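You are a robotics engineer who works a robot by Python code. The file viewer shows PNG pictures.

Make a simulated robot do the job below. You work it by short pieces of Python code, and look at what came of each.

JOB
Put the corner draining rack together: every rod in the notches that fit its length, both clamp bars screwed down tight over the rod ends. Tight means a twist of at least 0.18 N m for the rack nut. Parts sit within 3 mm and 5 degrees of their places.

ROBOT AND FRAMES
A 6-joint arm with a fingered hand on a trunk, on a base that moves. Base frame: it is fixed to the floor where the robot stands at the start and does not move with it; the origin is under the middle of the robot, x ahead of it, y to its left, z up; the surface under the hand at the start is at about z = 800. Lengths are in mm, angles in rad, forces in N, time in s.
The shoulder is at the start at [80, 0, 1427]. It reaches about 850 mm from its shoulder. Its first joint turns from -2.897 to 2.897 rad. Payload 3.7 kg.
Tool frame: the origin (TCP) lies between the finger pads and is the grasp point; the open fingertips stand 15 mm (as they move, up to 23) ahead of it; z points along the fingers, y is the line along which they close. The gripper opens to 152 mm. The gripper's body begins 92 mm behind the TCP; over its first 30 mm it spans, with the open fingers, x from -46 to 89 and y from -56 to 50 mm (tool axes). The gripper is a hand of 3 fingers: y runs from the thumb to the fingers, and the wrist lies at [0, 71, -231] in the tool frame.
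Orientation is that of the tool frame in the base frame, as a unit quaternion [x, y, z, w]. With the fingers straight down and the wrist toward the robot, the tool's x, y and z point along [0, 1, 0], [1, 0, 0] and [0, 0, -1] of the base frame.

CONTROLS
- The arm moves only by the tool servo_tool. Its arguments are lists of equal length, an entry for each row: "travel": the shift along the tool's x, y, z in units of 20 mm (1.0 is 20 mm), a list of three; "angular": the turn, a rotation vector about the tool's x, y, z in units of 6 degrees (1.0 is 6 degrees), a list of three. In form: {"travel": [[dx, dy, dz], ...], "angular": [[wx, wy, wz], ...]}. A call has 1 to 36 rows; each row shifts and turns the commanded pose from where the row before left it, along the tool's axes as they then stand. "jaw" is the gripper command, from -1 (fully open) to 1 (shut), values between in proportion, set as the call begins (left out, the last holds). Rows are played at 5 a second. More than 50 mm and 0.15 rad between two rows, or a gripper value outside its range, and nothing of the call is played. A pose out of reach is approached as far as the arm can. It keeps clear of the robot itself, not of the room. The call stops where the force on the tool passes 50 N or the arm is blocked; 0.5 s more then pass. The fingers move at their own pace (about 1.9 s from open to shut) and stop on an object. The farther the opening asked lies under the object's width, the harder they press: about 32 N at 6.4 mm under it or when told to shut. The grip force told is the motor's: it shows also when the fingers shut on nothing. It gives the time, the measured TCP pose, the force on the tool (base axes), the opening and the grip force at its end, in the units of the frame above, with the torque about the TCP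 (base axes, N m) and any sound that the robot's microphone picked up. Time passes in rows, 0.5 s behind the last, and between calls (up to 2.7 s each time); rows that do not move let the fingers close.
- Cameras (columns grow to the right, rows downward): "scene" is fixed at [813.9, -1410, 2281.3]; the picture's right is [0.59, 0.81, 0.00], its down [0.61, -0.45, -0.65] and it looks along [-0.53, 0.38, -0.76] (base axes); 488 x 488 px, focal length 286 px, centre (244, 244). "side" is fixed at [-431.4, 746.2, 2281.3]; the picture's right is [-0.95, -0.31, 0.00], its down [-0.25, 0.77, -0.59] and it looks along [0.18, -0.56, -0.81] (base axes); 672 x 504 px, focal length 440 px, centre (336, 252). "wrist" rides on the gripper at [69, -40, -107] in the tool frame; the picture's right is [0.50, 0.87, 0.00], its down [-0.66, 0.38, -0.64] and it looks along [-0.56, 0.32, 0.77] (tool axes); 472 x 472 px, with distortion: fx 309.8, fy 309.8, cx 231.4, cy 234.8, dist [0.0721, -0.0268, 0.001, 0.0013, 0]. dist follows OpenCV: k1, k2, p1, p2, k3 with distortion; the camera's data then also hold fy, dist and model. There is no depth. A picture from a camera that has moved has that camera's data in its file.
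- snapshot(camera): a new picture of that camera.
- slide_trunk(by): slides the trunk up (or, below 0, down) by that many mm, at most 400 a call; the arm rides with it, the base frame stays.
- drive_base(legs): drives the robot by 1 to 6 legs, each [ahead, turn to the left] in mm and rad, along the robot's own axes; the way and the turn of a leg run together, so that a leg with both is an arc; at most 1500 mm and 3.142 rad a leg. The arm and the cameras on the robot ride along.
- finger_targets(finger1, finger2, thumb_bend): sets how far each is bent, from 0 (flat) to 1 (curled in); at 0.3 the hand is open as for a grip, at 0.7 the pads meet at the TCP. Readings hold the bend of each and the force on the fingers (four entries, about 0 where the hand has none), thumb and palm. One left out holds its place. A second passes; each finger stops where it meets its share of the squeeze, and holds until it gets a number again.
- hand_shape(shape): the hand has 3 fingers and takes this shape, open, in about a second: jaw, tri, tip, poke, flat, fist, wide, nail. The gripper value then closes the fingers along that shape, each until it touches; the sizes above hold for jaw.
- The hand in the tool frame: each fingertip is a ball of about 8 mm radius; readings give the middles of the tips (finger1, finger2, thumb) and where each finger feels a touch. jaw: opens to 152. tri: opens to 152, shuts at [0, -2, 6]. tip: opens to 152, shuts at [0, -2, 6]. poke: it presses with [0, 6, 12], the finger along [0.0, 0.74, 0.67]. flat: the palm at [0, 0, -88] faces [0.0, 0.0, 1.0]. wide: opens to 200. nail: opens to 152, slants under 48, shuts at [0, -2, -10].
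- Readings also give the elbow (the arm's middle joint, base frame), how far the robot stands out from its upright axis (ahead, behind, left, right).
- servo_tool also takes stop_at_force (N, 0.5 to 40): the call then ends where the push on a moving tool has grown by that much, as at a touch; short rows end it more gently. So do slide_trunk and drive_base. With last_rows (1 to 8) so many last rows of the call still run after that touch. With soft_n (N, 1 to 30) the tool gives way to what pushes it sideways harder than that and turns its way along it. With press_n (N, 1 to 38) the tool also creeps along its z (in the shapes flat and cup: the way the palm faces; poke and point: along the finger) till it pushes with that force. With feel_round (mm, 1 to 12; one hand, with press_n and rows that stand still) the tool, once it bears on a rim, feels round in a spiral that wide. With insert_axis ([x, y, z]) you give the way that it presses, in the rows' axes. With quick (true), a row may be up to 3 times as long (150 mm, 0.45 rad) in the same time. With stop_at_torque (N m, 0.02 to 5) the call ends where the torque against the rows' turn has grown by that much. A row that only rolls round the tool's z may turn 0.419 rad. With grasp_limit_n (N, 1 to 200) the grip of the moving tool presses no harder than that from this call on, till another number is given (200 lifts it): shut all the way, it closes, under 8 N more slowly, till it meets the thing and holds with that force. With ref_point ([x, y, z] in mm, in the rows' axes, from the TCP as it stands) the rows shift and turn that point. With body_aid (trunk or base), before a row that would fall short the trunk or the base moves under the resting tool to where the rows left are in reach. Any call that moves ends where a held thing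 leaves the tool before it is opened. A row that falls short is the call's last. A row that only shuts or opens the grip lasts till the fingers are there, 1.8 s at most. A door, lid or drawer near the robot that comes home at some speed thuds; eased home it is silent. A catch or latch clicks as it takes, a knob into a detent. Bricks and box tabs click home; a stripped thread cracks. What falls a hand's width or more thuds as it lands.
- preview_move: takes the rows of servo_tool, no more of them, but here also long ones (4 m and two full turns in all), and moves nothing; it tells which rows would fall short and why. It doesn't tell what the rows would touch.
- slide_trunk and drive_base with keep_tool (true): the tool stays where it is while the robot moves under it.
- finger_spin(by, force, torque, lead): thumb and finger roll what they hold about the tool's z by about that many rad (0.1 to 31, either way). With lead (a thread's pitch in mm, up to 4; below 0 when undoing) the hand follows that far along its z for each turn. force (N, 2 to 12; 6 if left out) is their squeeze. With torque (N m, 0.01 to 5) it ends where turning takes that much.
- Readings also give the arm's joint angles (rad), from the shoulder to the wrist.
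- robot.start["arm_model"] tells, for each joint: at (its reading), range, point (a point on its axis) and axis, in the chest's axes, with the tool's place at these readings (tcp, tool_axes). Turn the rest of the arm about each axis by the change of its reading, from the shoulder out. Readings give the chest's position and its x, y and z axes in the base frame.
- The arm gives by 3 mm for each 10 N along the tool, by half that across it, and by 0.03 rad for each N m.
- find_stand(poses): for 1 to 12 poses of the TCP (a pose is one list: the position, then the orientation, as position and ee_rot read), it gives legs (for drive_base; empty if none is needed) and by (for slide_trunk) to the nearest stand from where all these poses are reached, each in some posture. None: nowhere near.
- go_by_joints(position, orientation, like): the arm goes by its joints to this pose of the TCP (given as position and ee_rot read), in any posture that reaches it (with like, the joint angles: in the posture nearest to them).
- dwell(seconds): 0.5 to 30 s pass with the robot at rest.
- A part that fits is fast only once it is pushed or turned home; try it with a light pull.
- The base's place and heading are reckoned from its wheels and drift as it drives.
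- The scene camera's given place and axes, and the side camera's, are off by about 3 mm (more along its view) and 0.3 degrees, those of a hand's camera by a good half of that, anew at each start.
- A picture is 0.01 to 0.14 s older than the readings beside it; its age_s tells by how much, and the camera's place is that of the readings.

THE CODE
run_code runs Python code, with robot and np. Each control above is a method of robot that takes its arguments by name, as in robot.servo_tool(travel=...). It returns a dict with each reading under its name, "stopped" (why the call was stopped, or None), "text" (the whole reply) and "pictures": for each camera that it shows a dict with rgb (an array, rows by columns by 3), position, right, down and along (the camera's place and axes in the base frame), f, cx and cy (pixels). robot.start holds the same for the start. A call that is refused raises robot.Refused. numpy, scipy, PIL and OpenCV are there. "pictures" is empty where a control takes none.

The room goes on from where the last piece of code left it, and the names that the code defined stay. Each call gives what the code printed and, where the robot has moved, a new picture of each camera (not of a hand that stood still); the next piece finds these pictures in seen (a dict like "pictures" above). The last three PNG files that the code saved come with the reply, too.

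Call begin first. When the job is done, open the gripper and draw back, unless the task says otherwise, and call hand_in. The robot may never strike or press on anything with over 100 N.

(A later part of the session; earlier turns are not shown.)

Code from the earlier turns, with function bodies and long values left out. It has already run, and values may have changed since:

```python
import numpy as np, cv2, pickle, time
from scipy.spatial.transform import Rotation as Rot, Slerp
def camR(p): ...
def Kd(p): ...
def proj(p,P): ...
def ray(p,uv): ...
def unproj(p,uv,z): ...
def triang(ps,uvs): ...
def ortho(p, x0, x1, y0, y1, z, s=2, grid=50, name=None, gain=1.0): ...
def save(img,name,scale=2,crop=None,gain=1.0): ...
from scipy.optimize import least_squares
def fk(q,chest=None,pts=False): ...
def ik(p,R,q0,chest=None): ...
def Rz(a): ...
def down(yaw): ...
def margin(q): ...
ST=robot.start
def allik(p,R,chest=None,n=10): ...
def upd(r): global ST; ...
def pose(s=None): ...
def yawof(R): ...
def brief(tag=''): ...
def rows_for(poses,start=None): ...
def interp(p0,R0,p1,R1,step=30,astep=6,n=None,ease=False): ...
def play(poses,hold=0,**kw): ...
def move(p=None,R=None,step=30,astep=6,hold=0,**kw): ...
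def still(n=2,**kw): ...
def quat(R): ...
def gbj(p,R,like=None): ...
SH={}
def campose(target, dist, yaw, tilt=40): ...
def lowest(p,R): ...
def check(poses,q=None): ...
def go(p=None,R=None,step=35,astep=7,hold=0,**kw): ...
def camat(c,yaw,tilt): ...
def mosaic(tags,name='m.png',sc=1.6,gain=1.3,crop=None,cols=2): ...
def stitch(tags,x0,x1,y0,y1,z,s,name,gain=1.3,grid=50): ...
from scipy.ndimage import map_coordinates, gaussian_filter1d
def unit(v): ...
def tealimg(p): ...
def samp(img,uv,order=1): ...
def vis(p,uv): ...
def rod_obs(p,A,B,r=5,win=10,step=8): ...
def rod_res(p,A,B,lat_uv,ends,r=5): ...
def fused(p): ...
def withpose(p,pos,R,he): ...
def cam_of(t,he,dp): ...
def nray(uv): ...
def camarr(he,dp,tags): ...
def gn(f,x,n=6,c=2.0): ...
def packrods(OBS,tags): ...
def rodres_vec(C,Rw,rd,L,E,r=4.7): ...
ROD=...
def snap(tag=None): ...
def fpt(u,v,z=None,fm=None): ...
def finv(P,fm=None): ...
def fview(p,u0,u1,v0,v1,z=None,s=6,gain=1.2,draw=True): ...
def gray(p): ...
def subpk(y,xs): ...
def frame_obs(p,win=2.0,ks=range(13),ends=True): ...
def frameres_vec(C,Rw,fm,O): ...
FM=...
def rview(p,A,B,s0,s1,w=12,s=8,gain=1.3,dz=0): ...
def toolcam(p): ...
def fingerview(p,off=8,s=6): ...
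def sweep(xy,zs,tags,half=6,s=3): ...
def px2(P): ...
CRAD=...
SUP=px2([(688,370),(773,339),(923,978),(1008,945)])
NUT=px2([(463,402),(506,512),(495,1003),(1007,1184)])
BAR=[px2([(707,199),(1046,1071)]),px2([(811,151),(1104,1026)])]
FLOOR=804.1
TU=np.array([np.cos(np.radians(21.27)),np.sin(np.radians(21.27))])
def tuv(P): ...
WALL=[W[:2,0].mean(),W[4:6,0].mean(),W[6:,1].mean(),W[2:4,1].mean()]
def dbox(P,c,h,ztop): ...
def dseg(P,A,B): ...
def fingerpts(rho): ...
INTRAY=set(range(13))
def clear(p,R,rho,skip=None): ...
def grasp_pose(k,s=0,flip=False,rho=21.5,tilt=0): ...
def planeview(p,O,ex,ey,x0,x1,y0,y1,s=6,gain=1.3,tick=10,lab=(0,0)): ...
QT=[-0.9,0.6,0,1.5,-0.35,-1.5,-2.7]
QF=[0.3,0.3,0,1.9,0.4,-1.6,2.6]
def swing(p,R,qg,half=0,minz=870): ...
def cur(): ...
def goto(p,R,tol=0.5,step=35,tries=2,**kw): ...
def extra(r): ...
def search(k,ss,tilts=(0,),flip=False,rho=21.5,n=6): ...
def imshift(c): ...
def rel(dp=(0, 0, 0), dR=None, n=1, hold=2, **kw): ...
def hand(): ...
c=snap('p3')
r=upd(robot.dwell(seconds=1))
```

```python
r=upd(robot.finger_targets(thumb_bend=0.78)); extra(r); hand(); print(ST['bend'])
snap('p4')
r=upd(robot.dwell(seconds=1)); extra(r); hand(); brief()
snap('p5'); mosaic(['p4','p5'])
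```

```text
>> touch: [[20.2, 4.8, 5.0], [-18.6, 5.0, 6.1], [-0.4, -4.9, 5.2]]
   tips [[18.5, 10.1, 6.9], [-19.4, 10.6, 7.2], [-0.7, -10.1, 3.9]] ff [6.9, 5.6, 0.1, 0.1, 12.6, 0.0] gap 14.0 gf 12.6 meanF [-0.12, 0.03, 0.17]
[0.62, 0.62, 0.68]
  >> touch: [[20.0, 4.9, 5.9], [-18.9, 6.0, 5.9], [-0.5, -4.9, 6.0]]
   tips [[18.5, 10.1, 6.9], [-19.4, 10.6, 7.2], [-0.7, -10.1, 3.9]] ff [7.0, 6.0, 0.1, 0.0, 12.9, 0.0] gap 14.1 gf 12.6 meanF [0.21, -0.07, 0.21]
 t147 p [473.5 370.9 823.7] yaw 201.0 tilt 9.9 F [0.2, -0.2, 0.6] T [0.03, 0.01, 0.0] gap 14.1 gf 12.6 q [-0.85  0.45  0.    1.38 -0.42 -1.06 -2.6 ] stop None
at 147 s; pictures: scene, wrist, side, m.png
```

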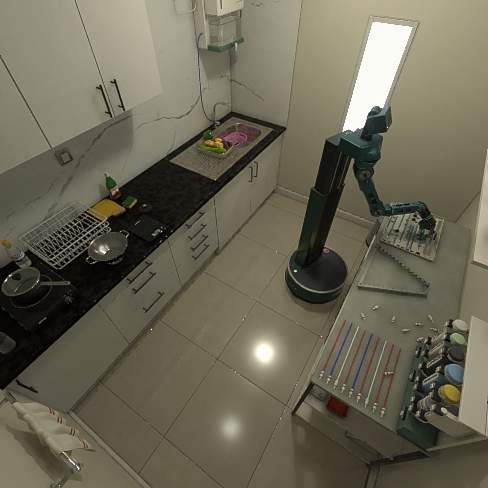

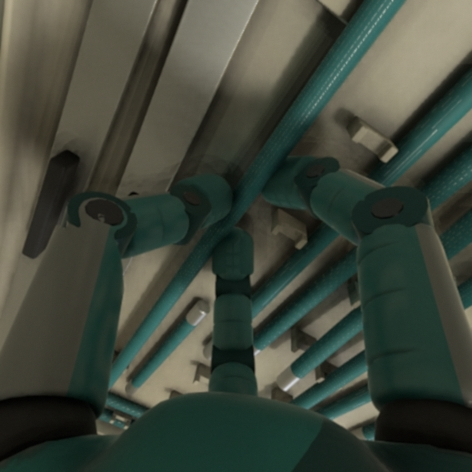

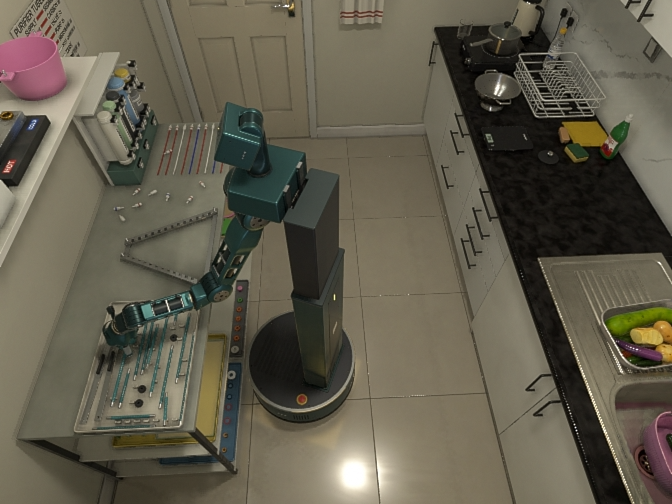

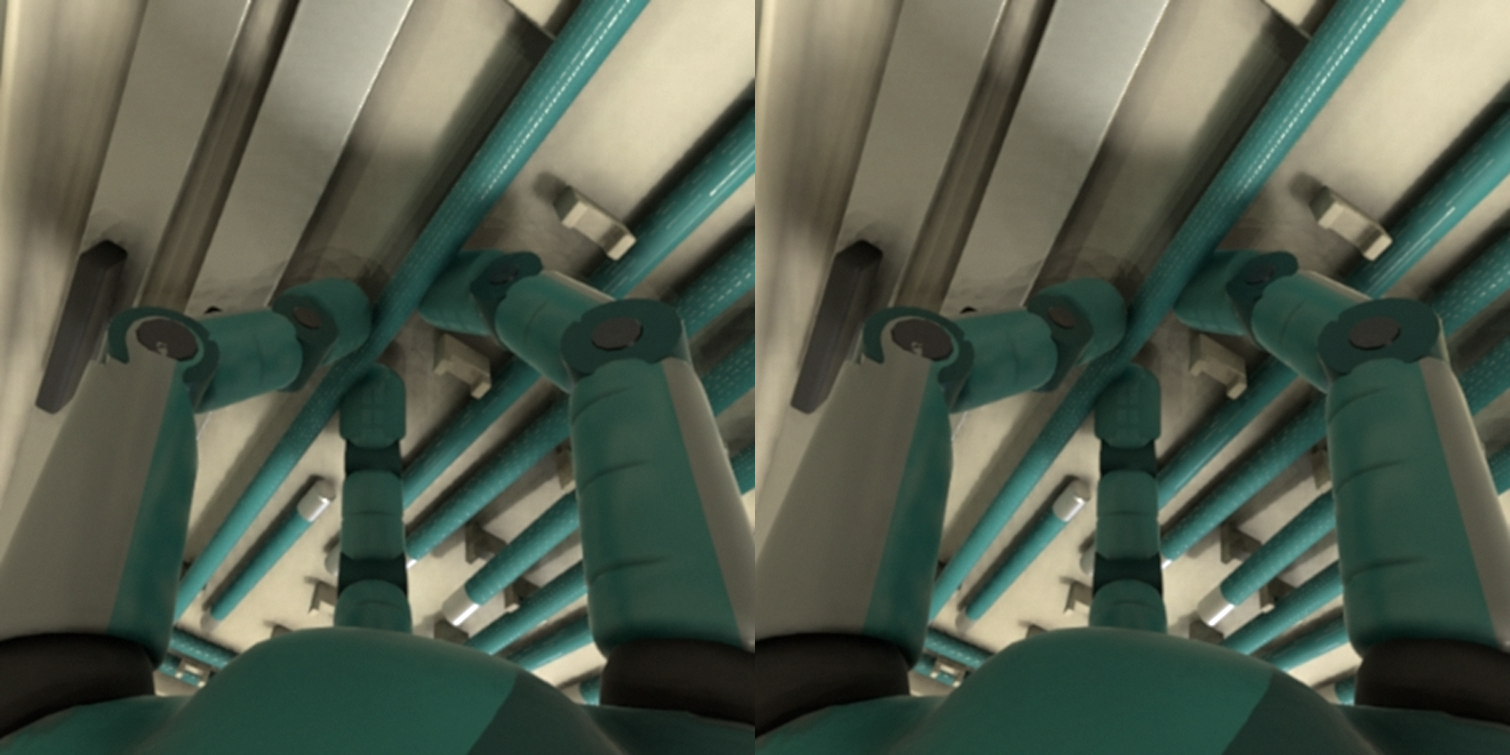

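```python
def teal_edges(p,A,B,xs,win=9):
    # centre offset and width (mm) of the sleeve at stations xs along A->B, no mask
    T=tealimg(p); d=unit(B-A); C=np.asarray(p['position']); n=unit(np.cross(d,A-C)); ws=np.arange(-win,win+.01,0.1); out=[]
    for s in xs:
        uv=proj(p,A+d*(s+np.arange(-2.5,2.6,.5))[:,None,None]+n*ws[None,:,None]); t=samp(T,uv).mean(0)
        if not np.isfinite(t).all(): continue
        c=len(ws)//2; k=c-30+np.argmax(gaussian_filter1d(t,20)[c-30:c+31]); top=np.median(t[k-25:k+26])
        if top<0.25: continue
        th=(top-0.08)/2; i=k; j=k
        while i>0 and t[i]>th: i-=1
        while j<len(t)-1 and t[j]>th: j+=1
        if i==0 or j==len(t)-1 or i==k: continue
        a=ws[i]+.1*(th-t[i])/(t[i+1]-t[i]); b=ws[j]-.1*(th-t[j])/(t[j-1]-t[j])
        out.append((s,(a+b)/2,b-a))
    return np.array(out),n
def show_inhand(c):
    o,n=teal_edges(toolcam(c),np.array([0,0,6.]),np.array([1,0,6.]),np.r_[-150:-35:12,30:80:8]); print(o.T)
show_inhand(SH['p5'])
rel((0,0,15),n=3,hold=12); brief(); hand(); show_inhand(snap('p6'))
mosaic(['p5','p6'])
```

```text
[[-150.   -138.   -126.   -114.   -102.    -90.    -78.    -66.    -54.    -42.     38.     46.     54.     62.     70.     78.  ]
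 [   0.89    0.79    0.68    0.56    0.54    0.47    0.43    0.43    0.47    0.47    0.07    0.08    0.08    0.01   -0.02   -0.09]
 [   9.4     9.16    8.99    9.09    9.1     9.03    9.08    9.      8.81    8.96    9.83    9.93    9.74    9.58    9.6     9.55]]
  >> touch: [[19.0, 4.8, 6.5], [-19.7, 5.3, 5.9], [-0.3, -5.3, 5.5]]
 t150 p [474.2 371.8 838.7] yaw 201.1 tilt 10.2 F [0.3, -0.1, -0.8] T [-0.01, -0.02, -0.01] gap 13.7 gf 13.1 q [-0.85  0.46  0.    1.42 -0.41 -1.1  -2.62] stop None
   tips [[18.5, 10.1, 6.9], [-19.4, 10.6, 7.2], [-0.7, -10.1, 3.9]] ff [6.6, 6.4, 0.1, 0.0, 12.8, 0.1] gap 13.7 gf 13.1 meanF [-0.17, 0.07, -0.85]
[[-150.   -138.   -126.   -114.   -102.    -90.    -78.    -66.    -54.    -42.     38.     46.     54.     62.     70.     78.  ]
 [   1.55    1.6     1.36    1.15    1.05    0.92    0.8     0.7     0.7     0.65   -0.16   -0.21   -0.36   -0.47   -0.54   -0.61]
 [   8.37    8.94    8.69    8.57    8.58    8.68    8.71    8.66    8.52    8.41    9.49    9.47    9.43    9.29    9.28    9.34]]
at 150 s; pictures: scene, wrist, side, m.png
```

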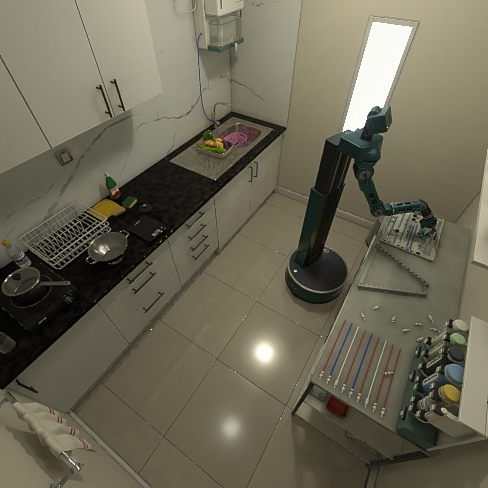

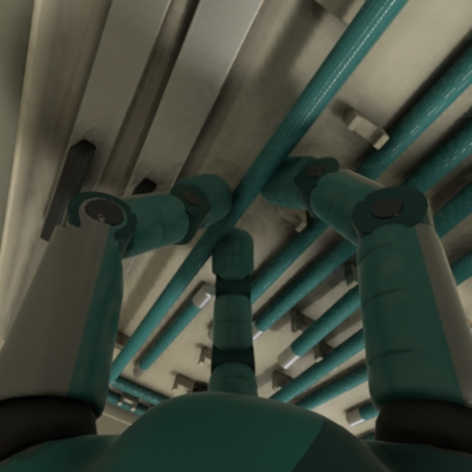

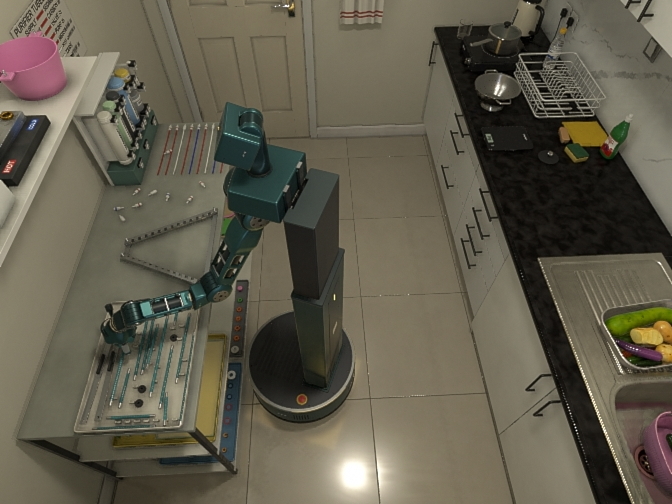

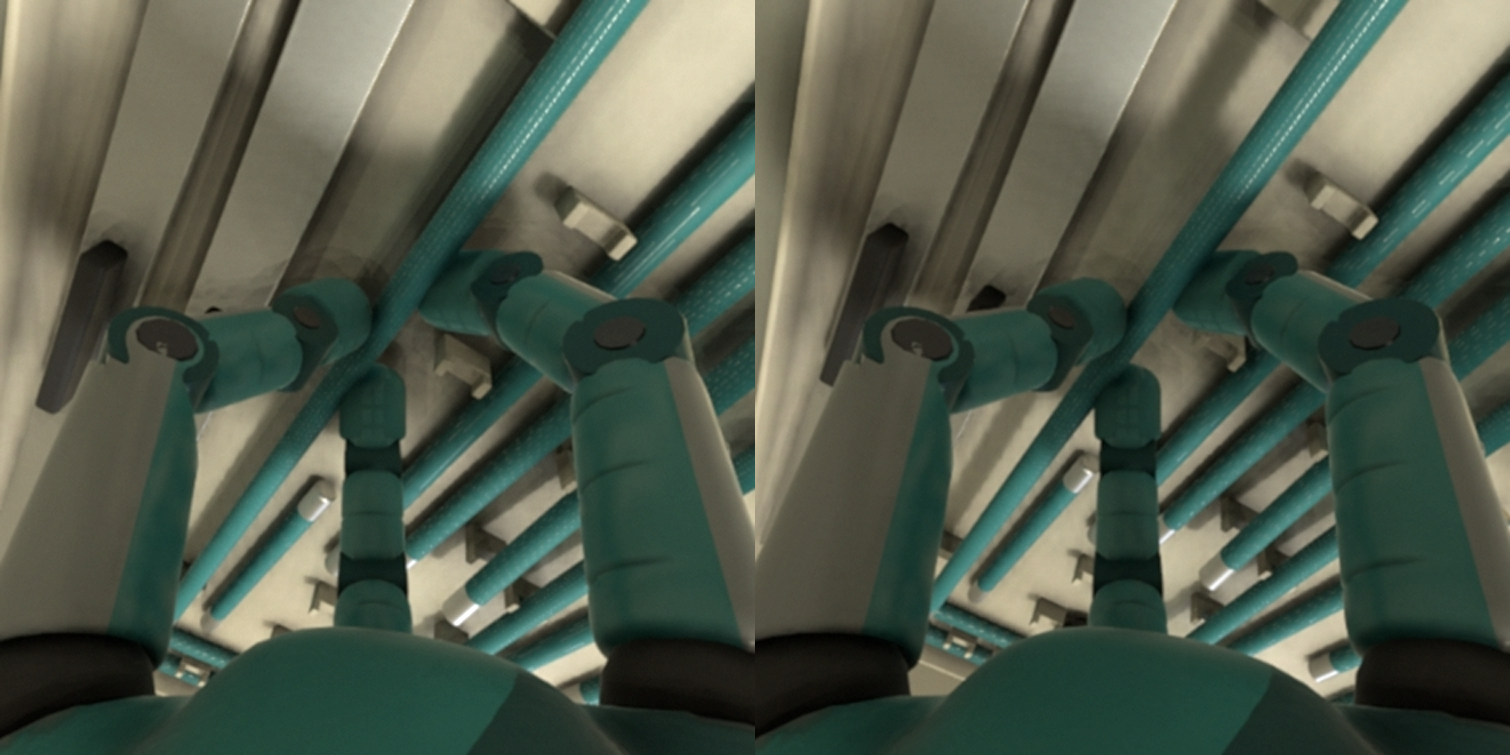

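```python
rel(np.r_[TU*1.5,-15.3],n=5,hold=3,stop_at_force=3); brief(); hand()
r=upd(robot.finger_targets(thumb_bend=0.65)); extra(r); hand(); print(ST['bend'])
rel(np.r_[-TU*1.5,0]); rel((0,0,45),n=4)
def fingerpts(rho,rt=None):
    pts=[]; rt=rho if rt is None else rt
    for az,r_ in ((30,rho),(150,rho),(270,rt)):
        e=np.array([np.cos(np.radians(az)),np.sin(np.radians(az)),0])
        for a,b in (((0,6),(17,-8)),((17,-8),(31,-40))):
            for s in np.linspace(0,1,9): pts.append(e*(r_+a[0]+(b[0]-a[0])*s)+[0,0,a[1]+(b[1]-a[1])*s])
    return np.array(pts)
MT=np.zeros((472,472),np.uint8)
cv2.fillPoly(MT,[np.array([(0,300),(25,190),(60,174),(135,172),(160,153),(195,153),(216,175),(210,210),(170,238),(108,256),(110,400),(110,472),(0,472)]),np.array([(472,300),(440,190),(410,178),(345,162),(325,152),(270,153),(250,175),(256,208),(310,228),(355,252),(366,400),(366,472),(472,472)]),np.array([(206,222),(260,222),(260,400),(204,400)])],255); MT[388:]=255
def measure_rod(k,pics,zfix=None,show=True):
    A,B=ROD[k]; L=322-22*k-0.9
    for it,win in enumerate((14,10,10)):
        ob=[rod_obs(c,A,B,r=4.7,win=win,step=8) for c in pics]
        def f(x):
            out=[rod_res(c,x[:3],x[3:],[l[3] for l in o[0]],o[1],4.7) for c,o in zip(pics,ob)]
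            z0=ROD[k][:,2] if zfix is None else zfix
            out.append([(np.linalg.norm(x[:3]-x[3:])-L)*1.0,(x[2]-z0[0])*2,(x[5]-z0[1])*2]); out.append((x-ROD[k].ravel())*0.02)
            return np.concatenate(out)
        r=least_squares(f,np.r_[A,B],loss='soft_l1',f_scale=0.5); A,B=r.x.reshape(2,3)
    print('rod',k,'moved',(np.array([A,B])-ROD[k]).ravel(),'uv',tuv(np.array([A,B])).ravel(),'n',[(len(o[0]),list(o[1])) for o in ob],'rms %.2f'%np.sqrt(np.mean(r.fun**2)))
    ROD[k]=np.array([A,B])
pics=[]
for s in (100,-110):
    p,R=grasp_pose(0,s,tilt=15); goto(p+[0,0,50],R,tries=1); c=snap(); c['mask']=MT; pics.append(c)
measure_rod(0,pics)
SH['p0'],SH['p1']=pics; mosaic(['p0','p1'])
```

```text
>> touch: [[18.7, 4.9, 5.9], [-18.5, 5.0, 5.4], [0.4, -4.3, 4.8]]
 t152 p [476.4 371.6 824.3] yaw 201.0 tilt 10.3 F [0.2, -0.5, 0.8] T [0.0, -0.02, 0.0] gap 13.8 gf 12.6 q [-0.85  0.45  0.    1.37 -0.42 -1.05 -2.6 ] stop None
   tips [[18.5, 10.1, 6.9], [-19.4, 10.6, 7.2], [-0.7, -10.1, 3.9]] ff [6.7, 6.1, 0.0, 0.0, 13.2, 0.0] gap 13.8 gf 12.6 meanF [-0.02, -0.54, 0.85]
   tips [[18.8, 11.5, 6.1], [-19.8, 10.8, 5.5], [0.0, -18.6, 6.0]] ff [0.1, 0.0, 0.0, 0.0, 0.1, 0.0] gap 18.4 gf 0.1 meanF [0.02, -0.1, 0.06]
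[0.63, 0.63, 0.64]
rod 0 moved [ 5.99  0.32  0.    4.76 -0.22  0.  ] uv [583.36 367.3  582.51  46.2 ] n [(23, [1]), (10, [])] rms 0.05
at 158 s; pictures: scene, wrist, side, m.png
```

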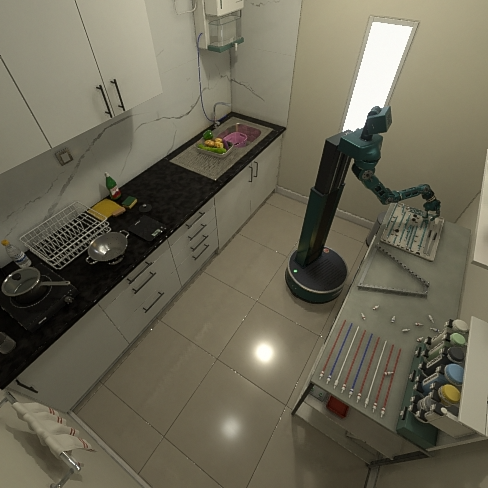

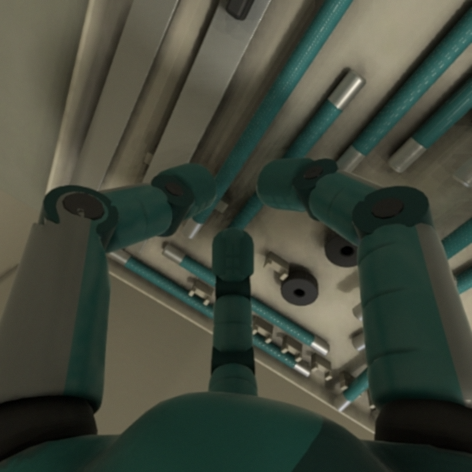

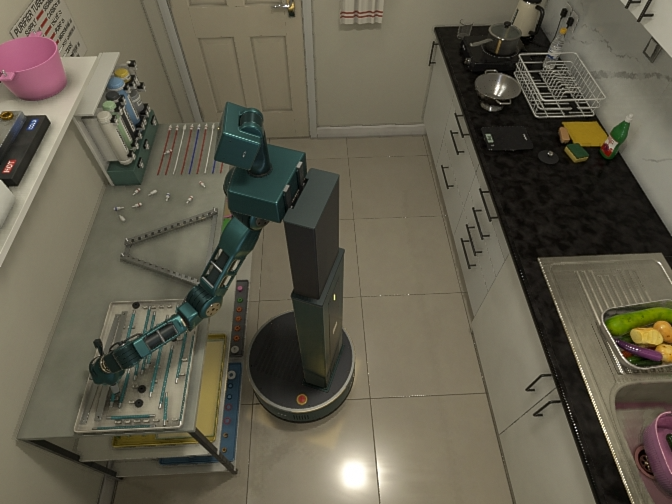

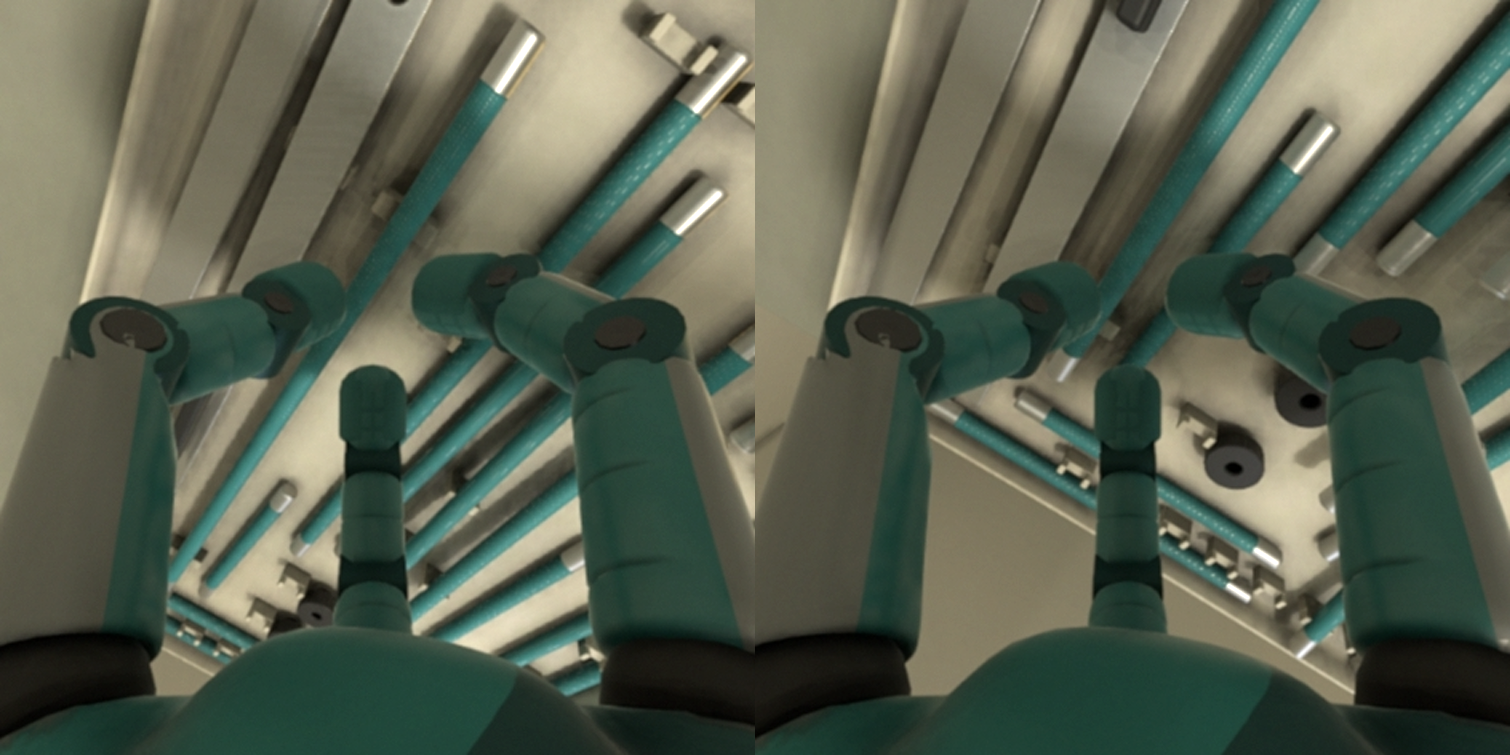

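```python
BARZ=[817.5,808.5]; BARIN={0,1}; NUTIN={0,1,2,3}
def dobox(P,c,d,h,ztop):
    r=P[:,:2]-c; q=np.stack([np.abs(r@d)-h[0],np.abs(r@np.array([-d[1],d[0]]))-h[1],P[:,2]-ztop],-1)
    return np.linalg.norm(np.maximum(q,0),axis=-1)+np.minimum(q.max(-1),0)
def clearP(P,skip=None,n=3):
    out={}
    for i,c in enumerate(tuv(CRAD)): out['cr%d'%i]=dbox(P,c,np.array([9,3]),818.5)
    for i,c in enumerate(tuv(SUP)): out['sup%d'%i]=dbox(P,c,np.array([12,4]),814)
    for i in NUTIN:
        c=NUT[i]; q=np.stack([np.linalg.norm(P[:,:2]-c,axis=1)-13,P[:,2]-818.5],-1); out['nut%d'%i]=np.linalg.norm(np.maximum(q,0),axis=-1)+np.minimum(q.max(-1),0)
    for i in range(2): out['wall%d'%i]=dbox(P,np.array([WALL[i],250]),np.array([1.5,400]),822)
    for i in range(2,4): out['wall%d'%i]=dbox(P,np.array([500,WALL[i]]),np.array([400,1.5]),822)
    for i in BARIN:
        b=BAR[i]; m=b.mean(0); d=unit(b[1]-b[0])
        out['bar%d'%i]=dobox(P,m,d,(198,10.5),BARZ[i]); out['hand%d'%i]=dobox(P,m,d,(33,4.5),BARZ[i]+14)
    for k in INTRAY:
        if k!=skip:
            A,B=ROD[k]; d=unit(B-A); out['rod%d'%k]=dseg(P,A-13*d,B+13*d)-5
    return sorted((round(float(v.min()-7.5),1),n_) for n_,v in out.items())[:n]
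RF,RT,YR=22.0,18.6,-3.0
def clear(p,R,skip=None): return clearP(fingerpts(RF,RT)@R.T+p,skip)
def grasp_pose(k,s=0,flip=False,tilt=0,dz=0):
    A,B=ROD[k]; x=unit(B-A)*(-1 if flip else 1); z=unit(np.array([0,0,-1.])+x*x[2]); R=np.c_[x,np.cross(z,x),z]
    R=R@Rot.from_euler('x',tilt,degrees=True).as_matrix()
    c=(A+B)/2+x*s; p=c-R@np.array([0,YR,6.0+dz])
    low=(fingerpts(RF,RT)@R.T+p)[:,2].min()-7.5
    if low<FLOOR: p=p-R[:,2]*(FLOOR-low)
    return p,R
def search(k,ss,tilts=(0,),flip=False,n=6,cap=3):
    res=[]
    for s in ss:
        for tl in tilts:
            p,R=grasp_pose(k,s,flip,tl); c=clear(p,R,k); res.append((c[0][0],int(s),tl,c[:3]))
    res.sort(key=lambda r:-min(r[0],cap)+abs(r[1])*.02+abs(r[2])*.03)
    for r in res[:n]: print(k,r)
search(0,range(-40,1,4),(10,15,20,25,30))
```

```text
0 (0.6, -12, 25, [(0.6, 'rod10'), (2.3, 'hand0'), (2.5, 'cr15')])
0 (0.1, -8, 20, [(0.1, 'hand0'), (0.2, 'cr15'), (2.2, 'bar0')])
0 (0.1, -12, 20, [(0.1, 'hand0'), (2.2, 'bar0'), (2.6, 'rod10')])
0 (0.1, -16, 20, [(0.1, 'hand0'), (1.3, 'rod10'), (2.2, 'bar0')])
0 (0.1, -20, 20, [(0.1, 'hand0'), (0.5, 'rod10'), (2.2, 'bar0')])
0 (0.1, -24, 20, [(0.1, 'hand0'), (0.3, 'rod10'), (2.2, 'bar0')])
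at 158 s; pictures: none, as the robot has not moved
```

```python
def thumb(b=0.78):
    r=upd(robot.finger_targets(thumb_bend=b)); extra(r); return r
def pick(k,s,tilt,flip=False,dz=0,back=30,lift=True):
    p,R=grasp_pose(k,s,flip,tilt,dz); print(clear(p,R,k))
    goto(p+[0,0,back],R,tries=1)
    goto(p-R[:,2]*14,R,step=8,tries=1,stop_at_force=4)
    r=goto(p,R,step=5,tries=1,stop_at_force=4); brief('down'); extra(r); print('err',cur()[0]-p); snap('p0')
    if r['stopped']: return False
    return True
def close(k,lift=True):
    global GP
    thumb(); 
    if ST['finger forces'][4]<6: thumb()
    hand(); c=snap('p1'); GP=c['pose']
    loc=(ROD[k]-GP[0])@GP[1]; print('expected in hand',loc.ravel())
    if lift: rel((0,0,30),n=5,hold=6); hand(); show_inhand(snap('p2'))
    return loc
if pick(0,-15,23): LOC=close(0)
mosaic(['p0','p1','p2'])
```

```text
[(0.4, 'rod10'), (1.5, 'hand0'), (3.0, 'bar0')]
  >> touch: [-, [-16.3, 14.7, 15.2], -] | stopped in row 5: the force on the tool changed by as much as was asked; the commanded pose now lies on the row's line, as far along as the tool got
down t162 p [456.6 414.9 824.1] yaw 201.4 tilt 22.9 F [-0.2, -0.1, 1.6] T [0.04, 0.01, 0.01] gap 19.0 gf 0.4 q [-1.    0.4   0.    1.35 -0.74 -0.89 -2.3 ] stop stopped in row 5: the force on the tool changed by as much as was asked; the commanded pose now lies on the row's line, as far along as the tool got
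  >> touch: [-, [-16.3, 14.7, 15.2], -] | stopped in row 5: the force on the tool changed by as much as was asked; the commanded pose now lies on the row's line, as far along as the tool got
err [-0.98 -1.34  0.84]
at 163 s; pictures: scene, wrist, side, m.png
```

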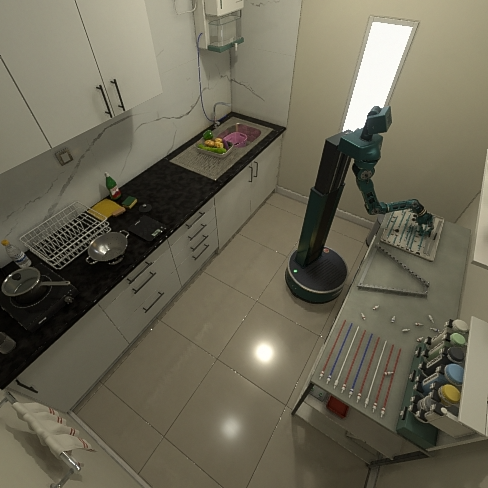

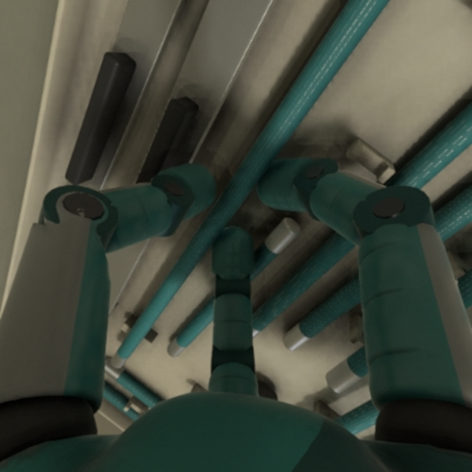

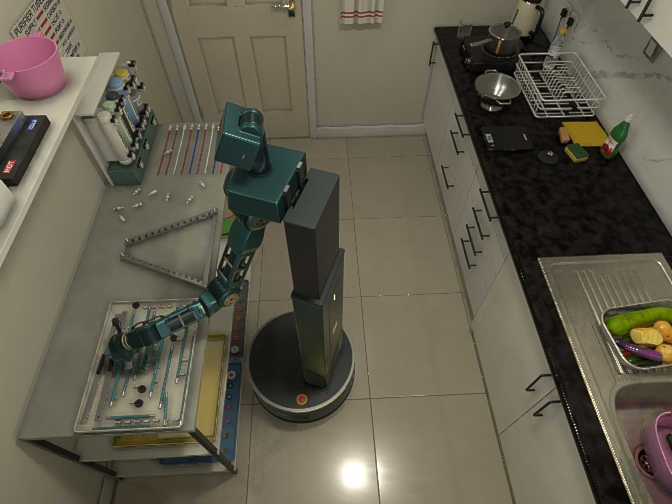

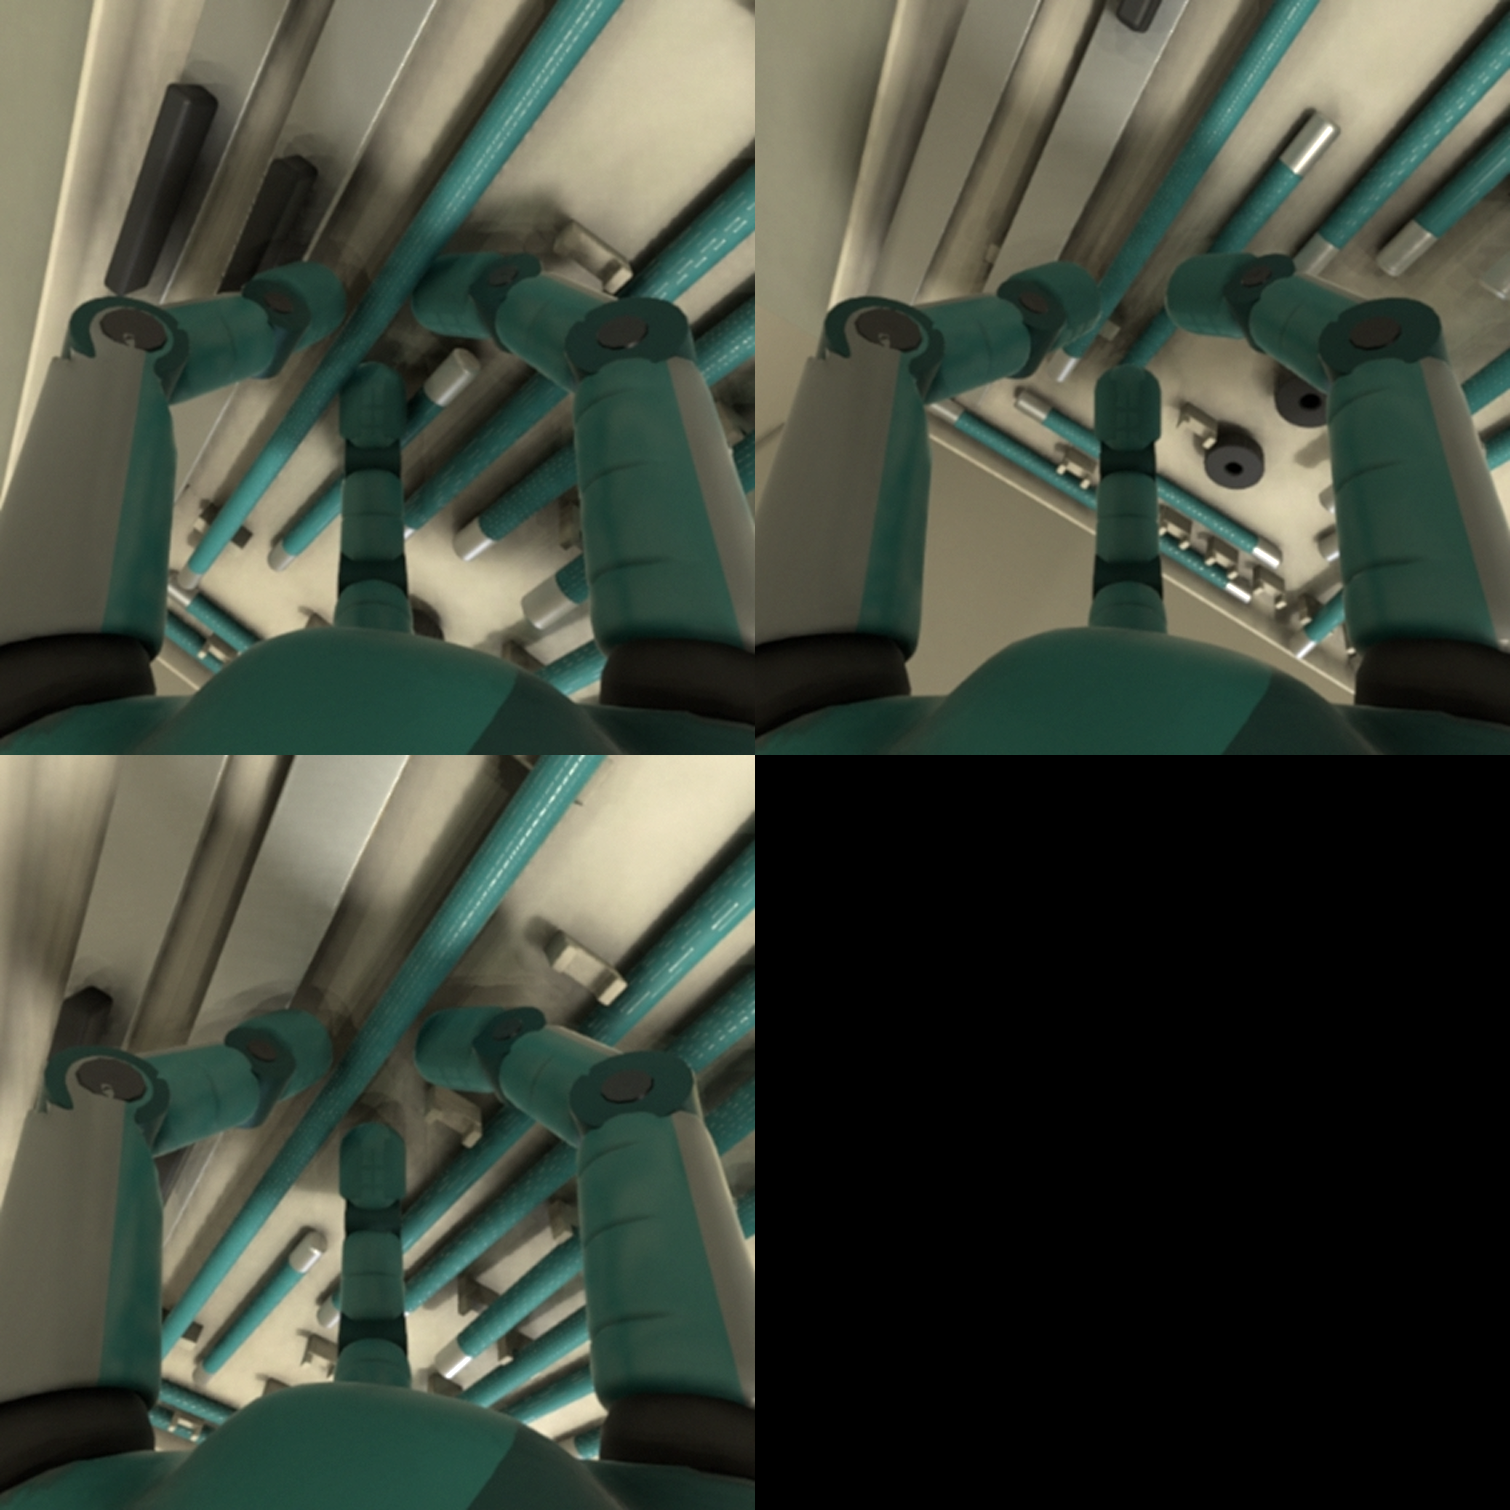

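```python
rel(np.r_[TU*1.2,0.3])
LOC=close(0); brief()
mosaic(['p1','p2'])
```

```text
>> touch: [[20.2, 4.9, 7.4], [-18.1, 7.2, 8.5], [-0.6, -4.3, 6.2]]
   tips [[20.0, 10.6, 6.8], [-19.8, 10.8, 6.7], [0.1, -10.9, 4.4]] ff [3.7, 6.1, 0.1, 0.0, 9.0, 0.0] gap 14.7 gf 10.1 meanF [-0.17, 0.37, 1.39]
expected in hand [-145.43   -3.01    7.3   175.66   -1.82    7.88]
  >> touch: [[19.3, 5.1, 6.0], [-19.0, 5.0, 6.9], [-0.2, -4.5, 6.3]]
   tips [[19.4, 10.5, 5.7], [-19.8, 10.8, 6.7], [0.1, -10.9, 4.4]] ff [4.7, 4.7, 0.0, 0.1, 9.1, 0.0] gap 14.0 gf 9.9 meanF [-0.01, -0.29, -0.76]
[[-150.   -138.   -126.   -114.   -102.    -90.    -78.    -66.    -54.    -42.     38.     46.     54.     62.     70.     78.  ]
 [   0.94    0.88    0.81    0.89    0.9     0.88    0.8     0.87    0.9     0.91    0.78    0.68    0.63    0.69    0.67    0.65]
 [   7.2     8.92    9.36    8.7     8.6     8.71    9.71    8.85    8.59    8.46    9.55    9.72    9.59    9.41    9.45    9.5 ]]
 t167 p [458.3 416.4 853.9] yaw 201.3 tilt 23.0 F [0.0, 0.5, -0.6] T [0.0, 0.02, -0.02] gap 14.0 gf 9.9 q [-1.    0.41  0.    1.44 -0.69 -0.97 -2.39] stop None
at 167 s; pictures: scene, wrist, side, m.png
```

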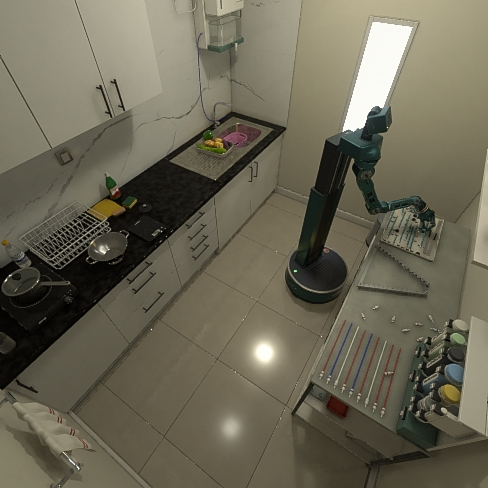

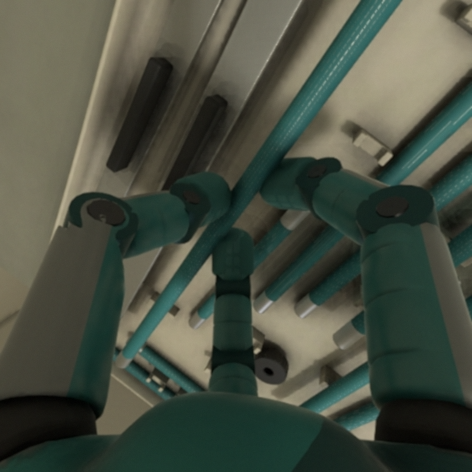

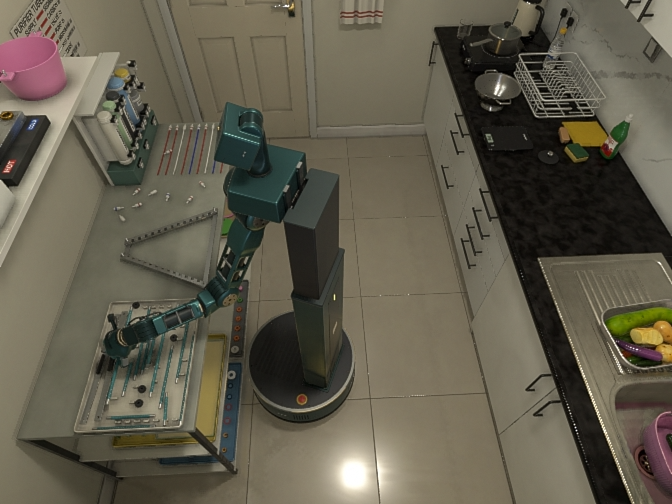

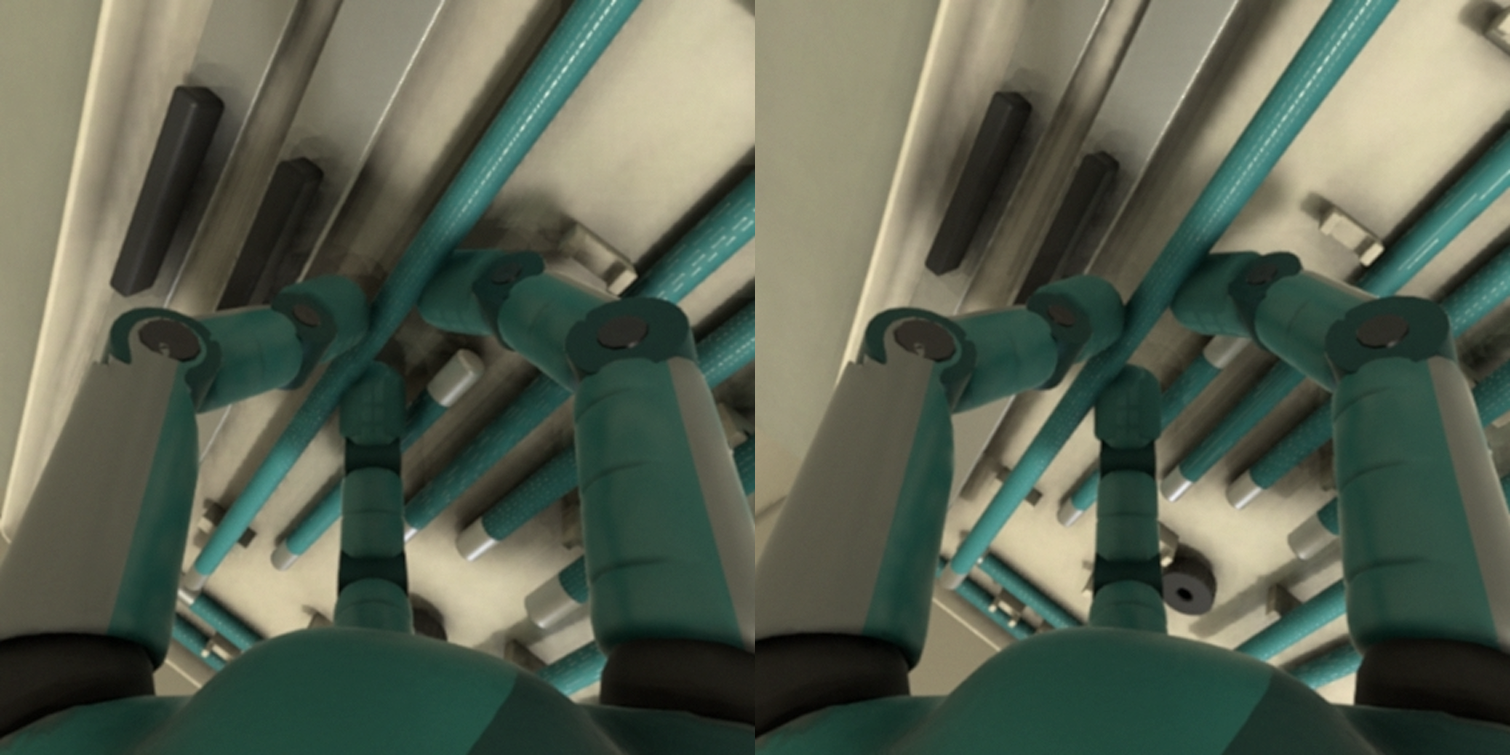

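```python
def dn(yaw,tilt=0): return down(yaw)@Rot.from_euler('x',tilt,degrees=True).as_matrix()
def inhand(c,k,xa,za=6.2,verbose=True):
    # xa: expected x of the -x sleeve end; returns sleeve ends in the tool frame
    tc=toolcam(c); tc['mask']=np.zeros((472,472),np.uint8); tealimg(c); tc['teal']=c['teal']; L=322-22*k-0.9
    A=np.array([xa,0.3,za]); B=np.array([xa+L,0.3,za]); C=tc['position']; T=c['teal']
    for it in range(3):
        d=unit(B-A); xs=[x for x in np.r_[-150:-40:7,40:76:5] if A[0]+5<x<B[0]-5]
        o,n=teal_edges(tc,A,B,[x-A[0] for x in xs])
        lat=[proj(tc,A+d*s+n*w) for s,w,ww in o if 7.8<ww<11] if len(o) else []
        m=np.cross(n,d); m*=np.sign(m@(C-A)); ends={}
        for e,(E,sg) in enumerate(((A,-1),(B,1))):
            if not (-152<E[0]<-24 or 22<E[0]<68): continue
            ss=np.arange(-6,6.01,.2); uv=proj(tc,E+4.7*m+n*np.arange(-1.5,1.6,.75)[:,None,None]+sg*d*ss[None,:,None]); t=samp(T,uv).mean(0)
            hi=t[:5].mean(); lo=t[-5:].mean()
            if not hi-lo>0.25: continue
            th=(hi+lo)/2; i=np.argmax(t<th)
            if i>0: ends[e]=proj(tc,E+4.7*m+sg*d*(ss[i]-.2*(th-t[i])/(t[i-1]-t[i])))
        def f(x):
            a,b=x[:3],x[3:]; g=a+(b-a)*(-a[0]/(b[0]-a[0]))
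            return np.r_[rod_res(tc,a,b,lat,ends,4.7)/0.25,(np.linalg.norm(b-a)-L)/0.1,(a[0]-xa)/0.5,(g[2]-za)/0.7,(g[1]-0.3)/1.5,(b[2]-a[2])/L/0.012,(b[1]-a[1])/L/0.05]
        r=least_squares(f,np.r_[A,B],loss='soft_l1',f_scale=2); A,B=r.x.reshape(2,3)
    if verbose: print('inhand',A,B,'n',len(lat),list(ends),'res',r.fun[-6-len(ends):])
    return np.array([A,B])
IH=inhand(SH['p1'],0,LOC[0,0],7.3); IH=inhand(SH['p2'],0,LOC[0,0])
def swingcheck(pa,Ra,qa,pb,Rb,qb,half):
    qa,e1=ik(np.array(pa,float),Ra,qa); qb,e2=ik(np.array(pb,float),Rb,qb); lo=[]
    for s in np.linspace(0,1,31):
        p_,R_=fk(qa+(qb-qa)*s); P=np.array([[half,0,6],[-half,0,6],[0,0,0]])@R_.T+p_; lo.append([P[:,2].min(),P[:,2].max(),np.hypot(P[:,0],P[:,1]).min(),tuv(P)[:,0].max()])
    lo=np.array(lo); print(qa,qb,round(e1+e2,1),lo[:,0].min(),lo[:,1].max(),lo[:,2].min(),lo[:,3].max())
for z in (980,1020,1050):
    swingcheck([480,330,z],dn(201,20),QT,[560,-30,z],dn(201,20),QF,200)
```

```text
inhand [-145.45   -0.93    6.85] [175.64  -0.29   7.84] n 22 [0] res [-0.02 -0.   -0.04 -0.01 -0.63  0.26  0.04]
inhand [-145.4    -0.59    7.17] [175.69  -0.75   5.46] n 22 [0] res [ 0.04 -0.    0.06  0.28 -0.64 -0.44 -0.01]
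[-0.81  0.45  0.    1.94 -0.39 -1.41 -2.84] [ 0.23  0.38  0.    2.07  0.51 -1.5   2.77] 0.0 863.3230417585869 1231.1451368741884 488.12879036308976 758.6375522271202
[-0.81  0.53  0.    1.99 -0.38 -1.52 -2.89] [ 0.23  0.47  0.    2.12  0.51 -1.62  2.84] 0.0 903.8248901475146 1274.9539324056702 489.53250209753077 757.997125000369
[-0.81  0.6   0.    2.01 -0.38 -1.61 -2.92] [ 0.23  0.55  0.    2.14  0.52 -1.71  2.89] 0.0 934.2001578595342 1307.6923791250401 490.52082078280483 757.5078691396111
at 167 s; pictures: none, as the robot has not moved
```

```python
INTRAY.discard(0)
def place_pose(k,IH,z,tilt=0,du=0,dv=0):
    d=unit(IH[1]-IH[0]); m=IH.mean(0)
    Rw=dn(FM[2]+180,tilt); ax=np.cross(d,[1,0,0]); Rl=Rot.from_rotvec(ax).as_matrix()
    R=Rw@Rl; return fpt(k*FM[4]+du,dv,z)-R@m,R
def rod_in_frame(c,IH):
    p,R=c['pose']; return finv(IH@R.T+p)
def carry(half):
    p,R=pose(); go([p[0],p[1],max(p[2],900)],R); go([480,330,1000],dn(201,20)); swing([560,-30,1000],dn(201,20),QF,half,860)
carry(200); brief(); hand()
p,R=place_pose(0,IH,880,5); goto(p,R,tries=1); IH=inhand(snap('p0'),0,LOC[0,0])
p,R=place_pose(0,IH,840,5); goto(p,R,step=15); c=snap('p1'); IH=inhand(c,0,LOC[0,0]); print(rod_in_frame(c,IH)); brief()
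mosaic(['p0','p1'])
```

```text
>> touch: [[19.7, 6.0, 5.9], [-19.2, 4.7, 7.0], [-0.3, -4.2, 5.6]]
  >> touch: [[19.6, 5.3, 7.4], [-18.1, 5.3, 7.0], [0.5, -5.1, 6.3]]
Traceback (most recent call last):
  File "code42", line 11, in <module>
    carry(200); brief(); hand()
    ~~~~~^^^^^
  File "code42", line 10, in carry
    p,R=pose(); go([p[0],p[1],max(p[2],900)],R); go([480,330,1000],dn(201,20)); swing([560,-30,1000],dn(201,20),QF,half,860)
                                                                                ~~~~~^^^^^^^^^^^^^^^^^^^^^^^^^^^^^^^^^^^^^^^
  File "code28", line 11, in swing
    return gbj(p,R,q)
Refused: it found no way there; nothing moved
at 169 s; pictures: scene, wrist, side
```

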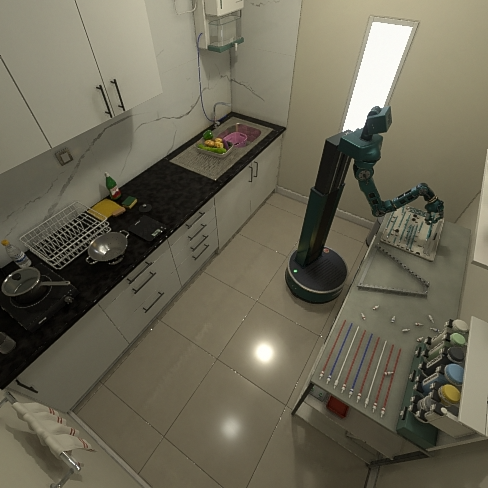

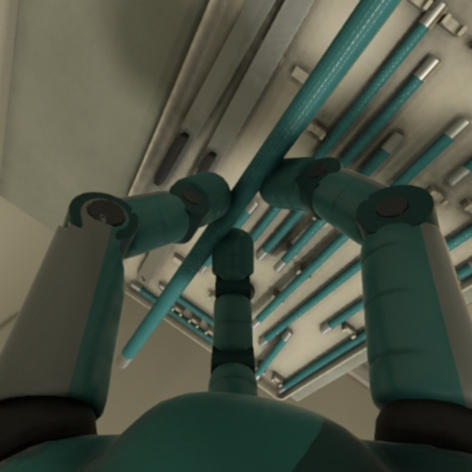

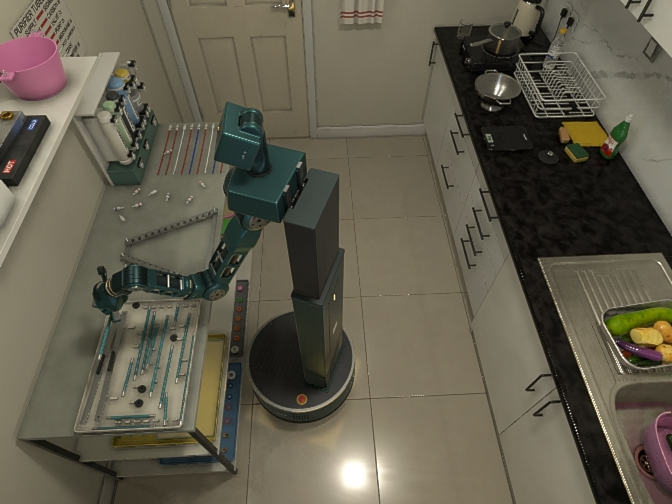

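```python
def swing(p,R,qg,half=0,minz=870):
    q,e=ik(np.array(p,float),R,qg); assert e<0.5,(q,e)
    qa=np.array(ST['joint angles']); n=int(np.ceil((np.abs(q-qa).max()+0.3)/0.125)); n=max(n,4)
    ss=np.linspace(0,1,n+1); ps=[fk(qa+(q-qa)*s) for s in ss]
    lo=[(np.array([[20,12,6],[-20,12,6],[0,-23,6],[69,-40,-107],[half,0,6],[-half,0,6]])@R_.T+p_)[:,2].min()-10 for p_,R_ in ps]
    assert min(lo)>minz,lo
    T,A=rows_for(ps[1:],ps[0]); h=(n+1)//2 if n>36 else n
    for a,b in ((0,h),(h,n)):
        if a==b: continue
        pv=robot.preview_move(travel=T[a:b],angular=A[a:b])
        if DEBUG: print(pv['text'])
        r=upd(robot.servo_tool(travel=T[a:b],angular=A[a:b]))
        dq=np.abs(np.array(r['joint angles'])-(qa+(q-qa)*ss[b])).max()
        if r['stopped'] or dq>0.15: extra(r); raise Exception('swing off path %s'%dq)
    return r
DEBUG=True
swing([560,-30,1000],dn(201,20),QF,200,860); brief(); hand(); DEBUG=False
p,R=place_pose(0,IH,880,5); goto(p,R,tries=1); IH=inhand(snap('p0'),0,LOC[0,0])
p,R=place_pose(0,IH,840,5); goto(p,R,step=15); c=snap('p1'); IH=inhand(c,0,LOC[0,0]); print(rod_in_frame(c,IH)); brief()
mosaic(['p0','p1'])
```

```text
every row is in reach
fingertips at the last pose, as now bent (base frame): [[652.0, 207.0, 1159.0], [666.0, 171.0, 1158.0], [660.0, 190.0, 1137.0]]
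every row is in reach
fingertips at the last pose, as now bent (base frame): [[558.0, -50.0, 992.0], [545.0, -15.0, 991.0], [570.0, -25.0, 1000.0]]
 t180 p [ 558.7  -29.6 1001.1] yaw 200.7 tilt 20.0 F [0.3, 1.0, -0.8] T [0.02, -0.01, -0.03] gap 13.6 gf 8.0 q [ 0.23  0.42  0.    2.1   0.51 -1.56  2.81] stop None
   tips [[19.4, 10.5, 5.7], [-19.8, 10.8, 6.7], [-0.1, -10.0, 5.2]] ff [4.2, 4.2, 0.0, 0.0, 8.2, 0.0] gap 13.6 gf 8.0 meanF [-0.01, -0.29, -0.76]
inhand [-145.5    -0.78    4.39] [175.58  -1.65   8.07] n 22 [0] res [-0.08 -0.   -0.13 -0.21 -0.98  0.96 -0.05]
inhand [-145.5    -0.94    4.3 ] [175.57  -1.35   8.15] n 22 [0] res [-0.08 -0.   -0.13 -0.22 -0.95  1.   -0.03]
[[  -0.64  160.32  839.4 ]
 [  -0.09 -160.77  838.81]]
 t183 p [420.9 -98.7 844.6] yaw 201.2 tilt 5.4 F [-0.1, 0.2, -1.1] T [0.0, 0.0, -0.01] gap 13.6 gf 8.2 q [ 0.47  0.03  0.    2.1   0.55 -1.54  2.45] stop None
at 183 s; pictures: scene, wrist, side, m.png
```

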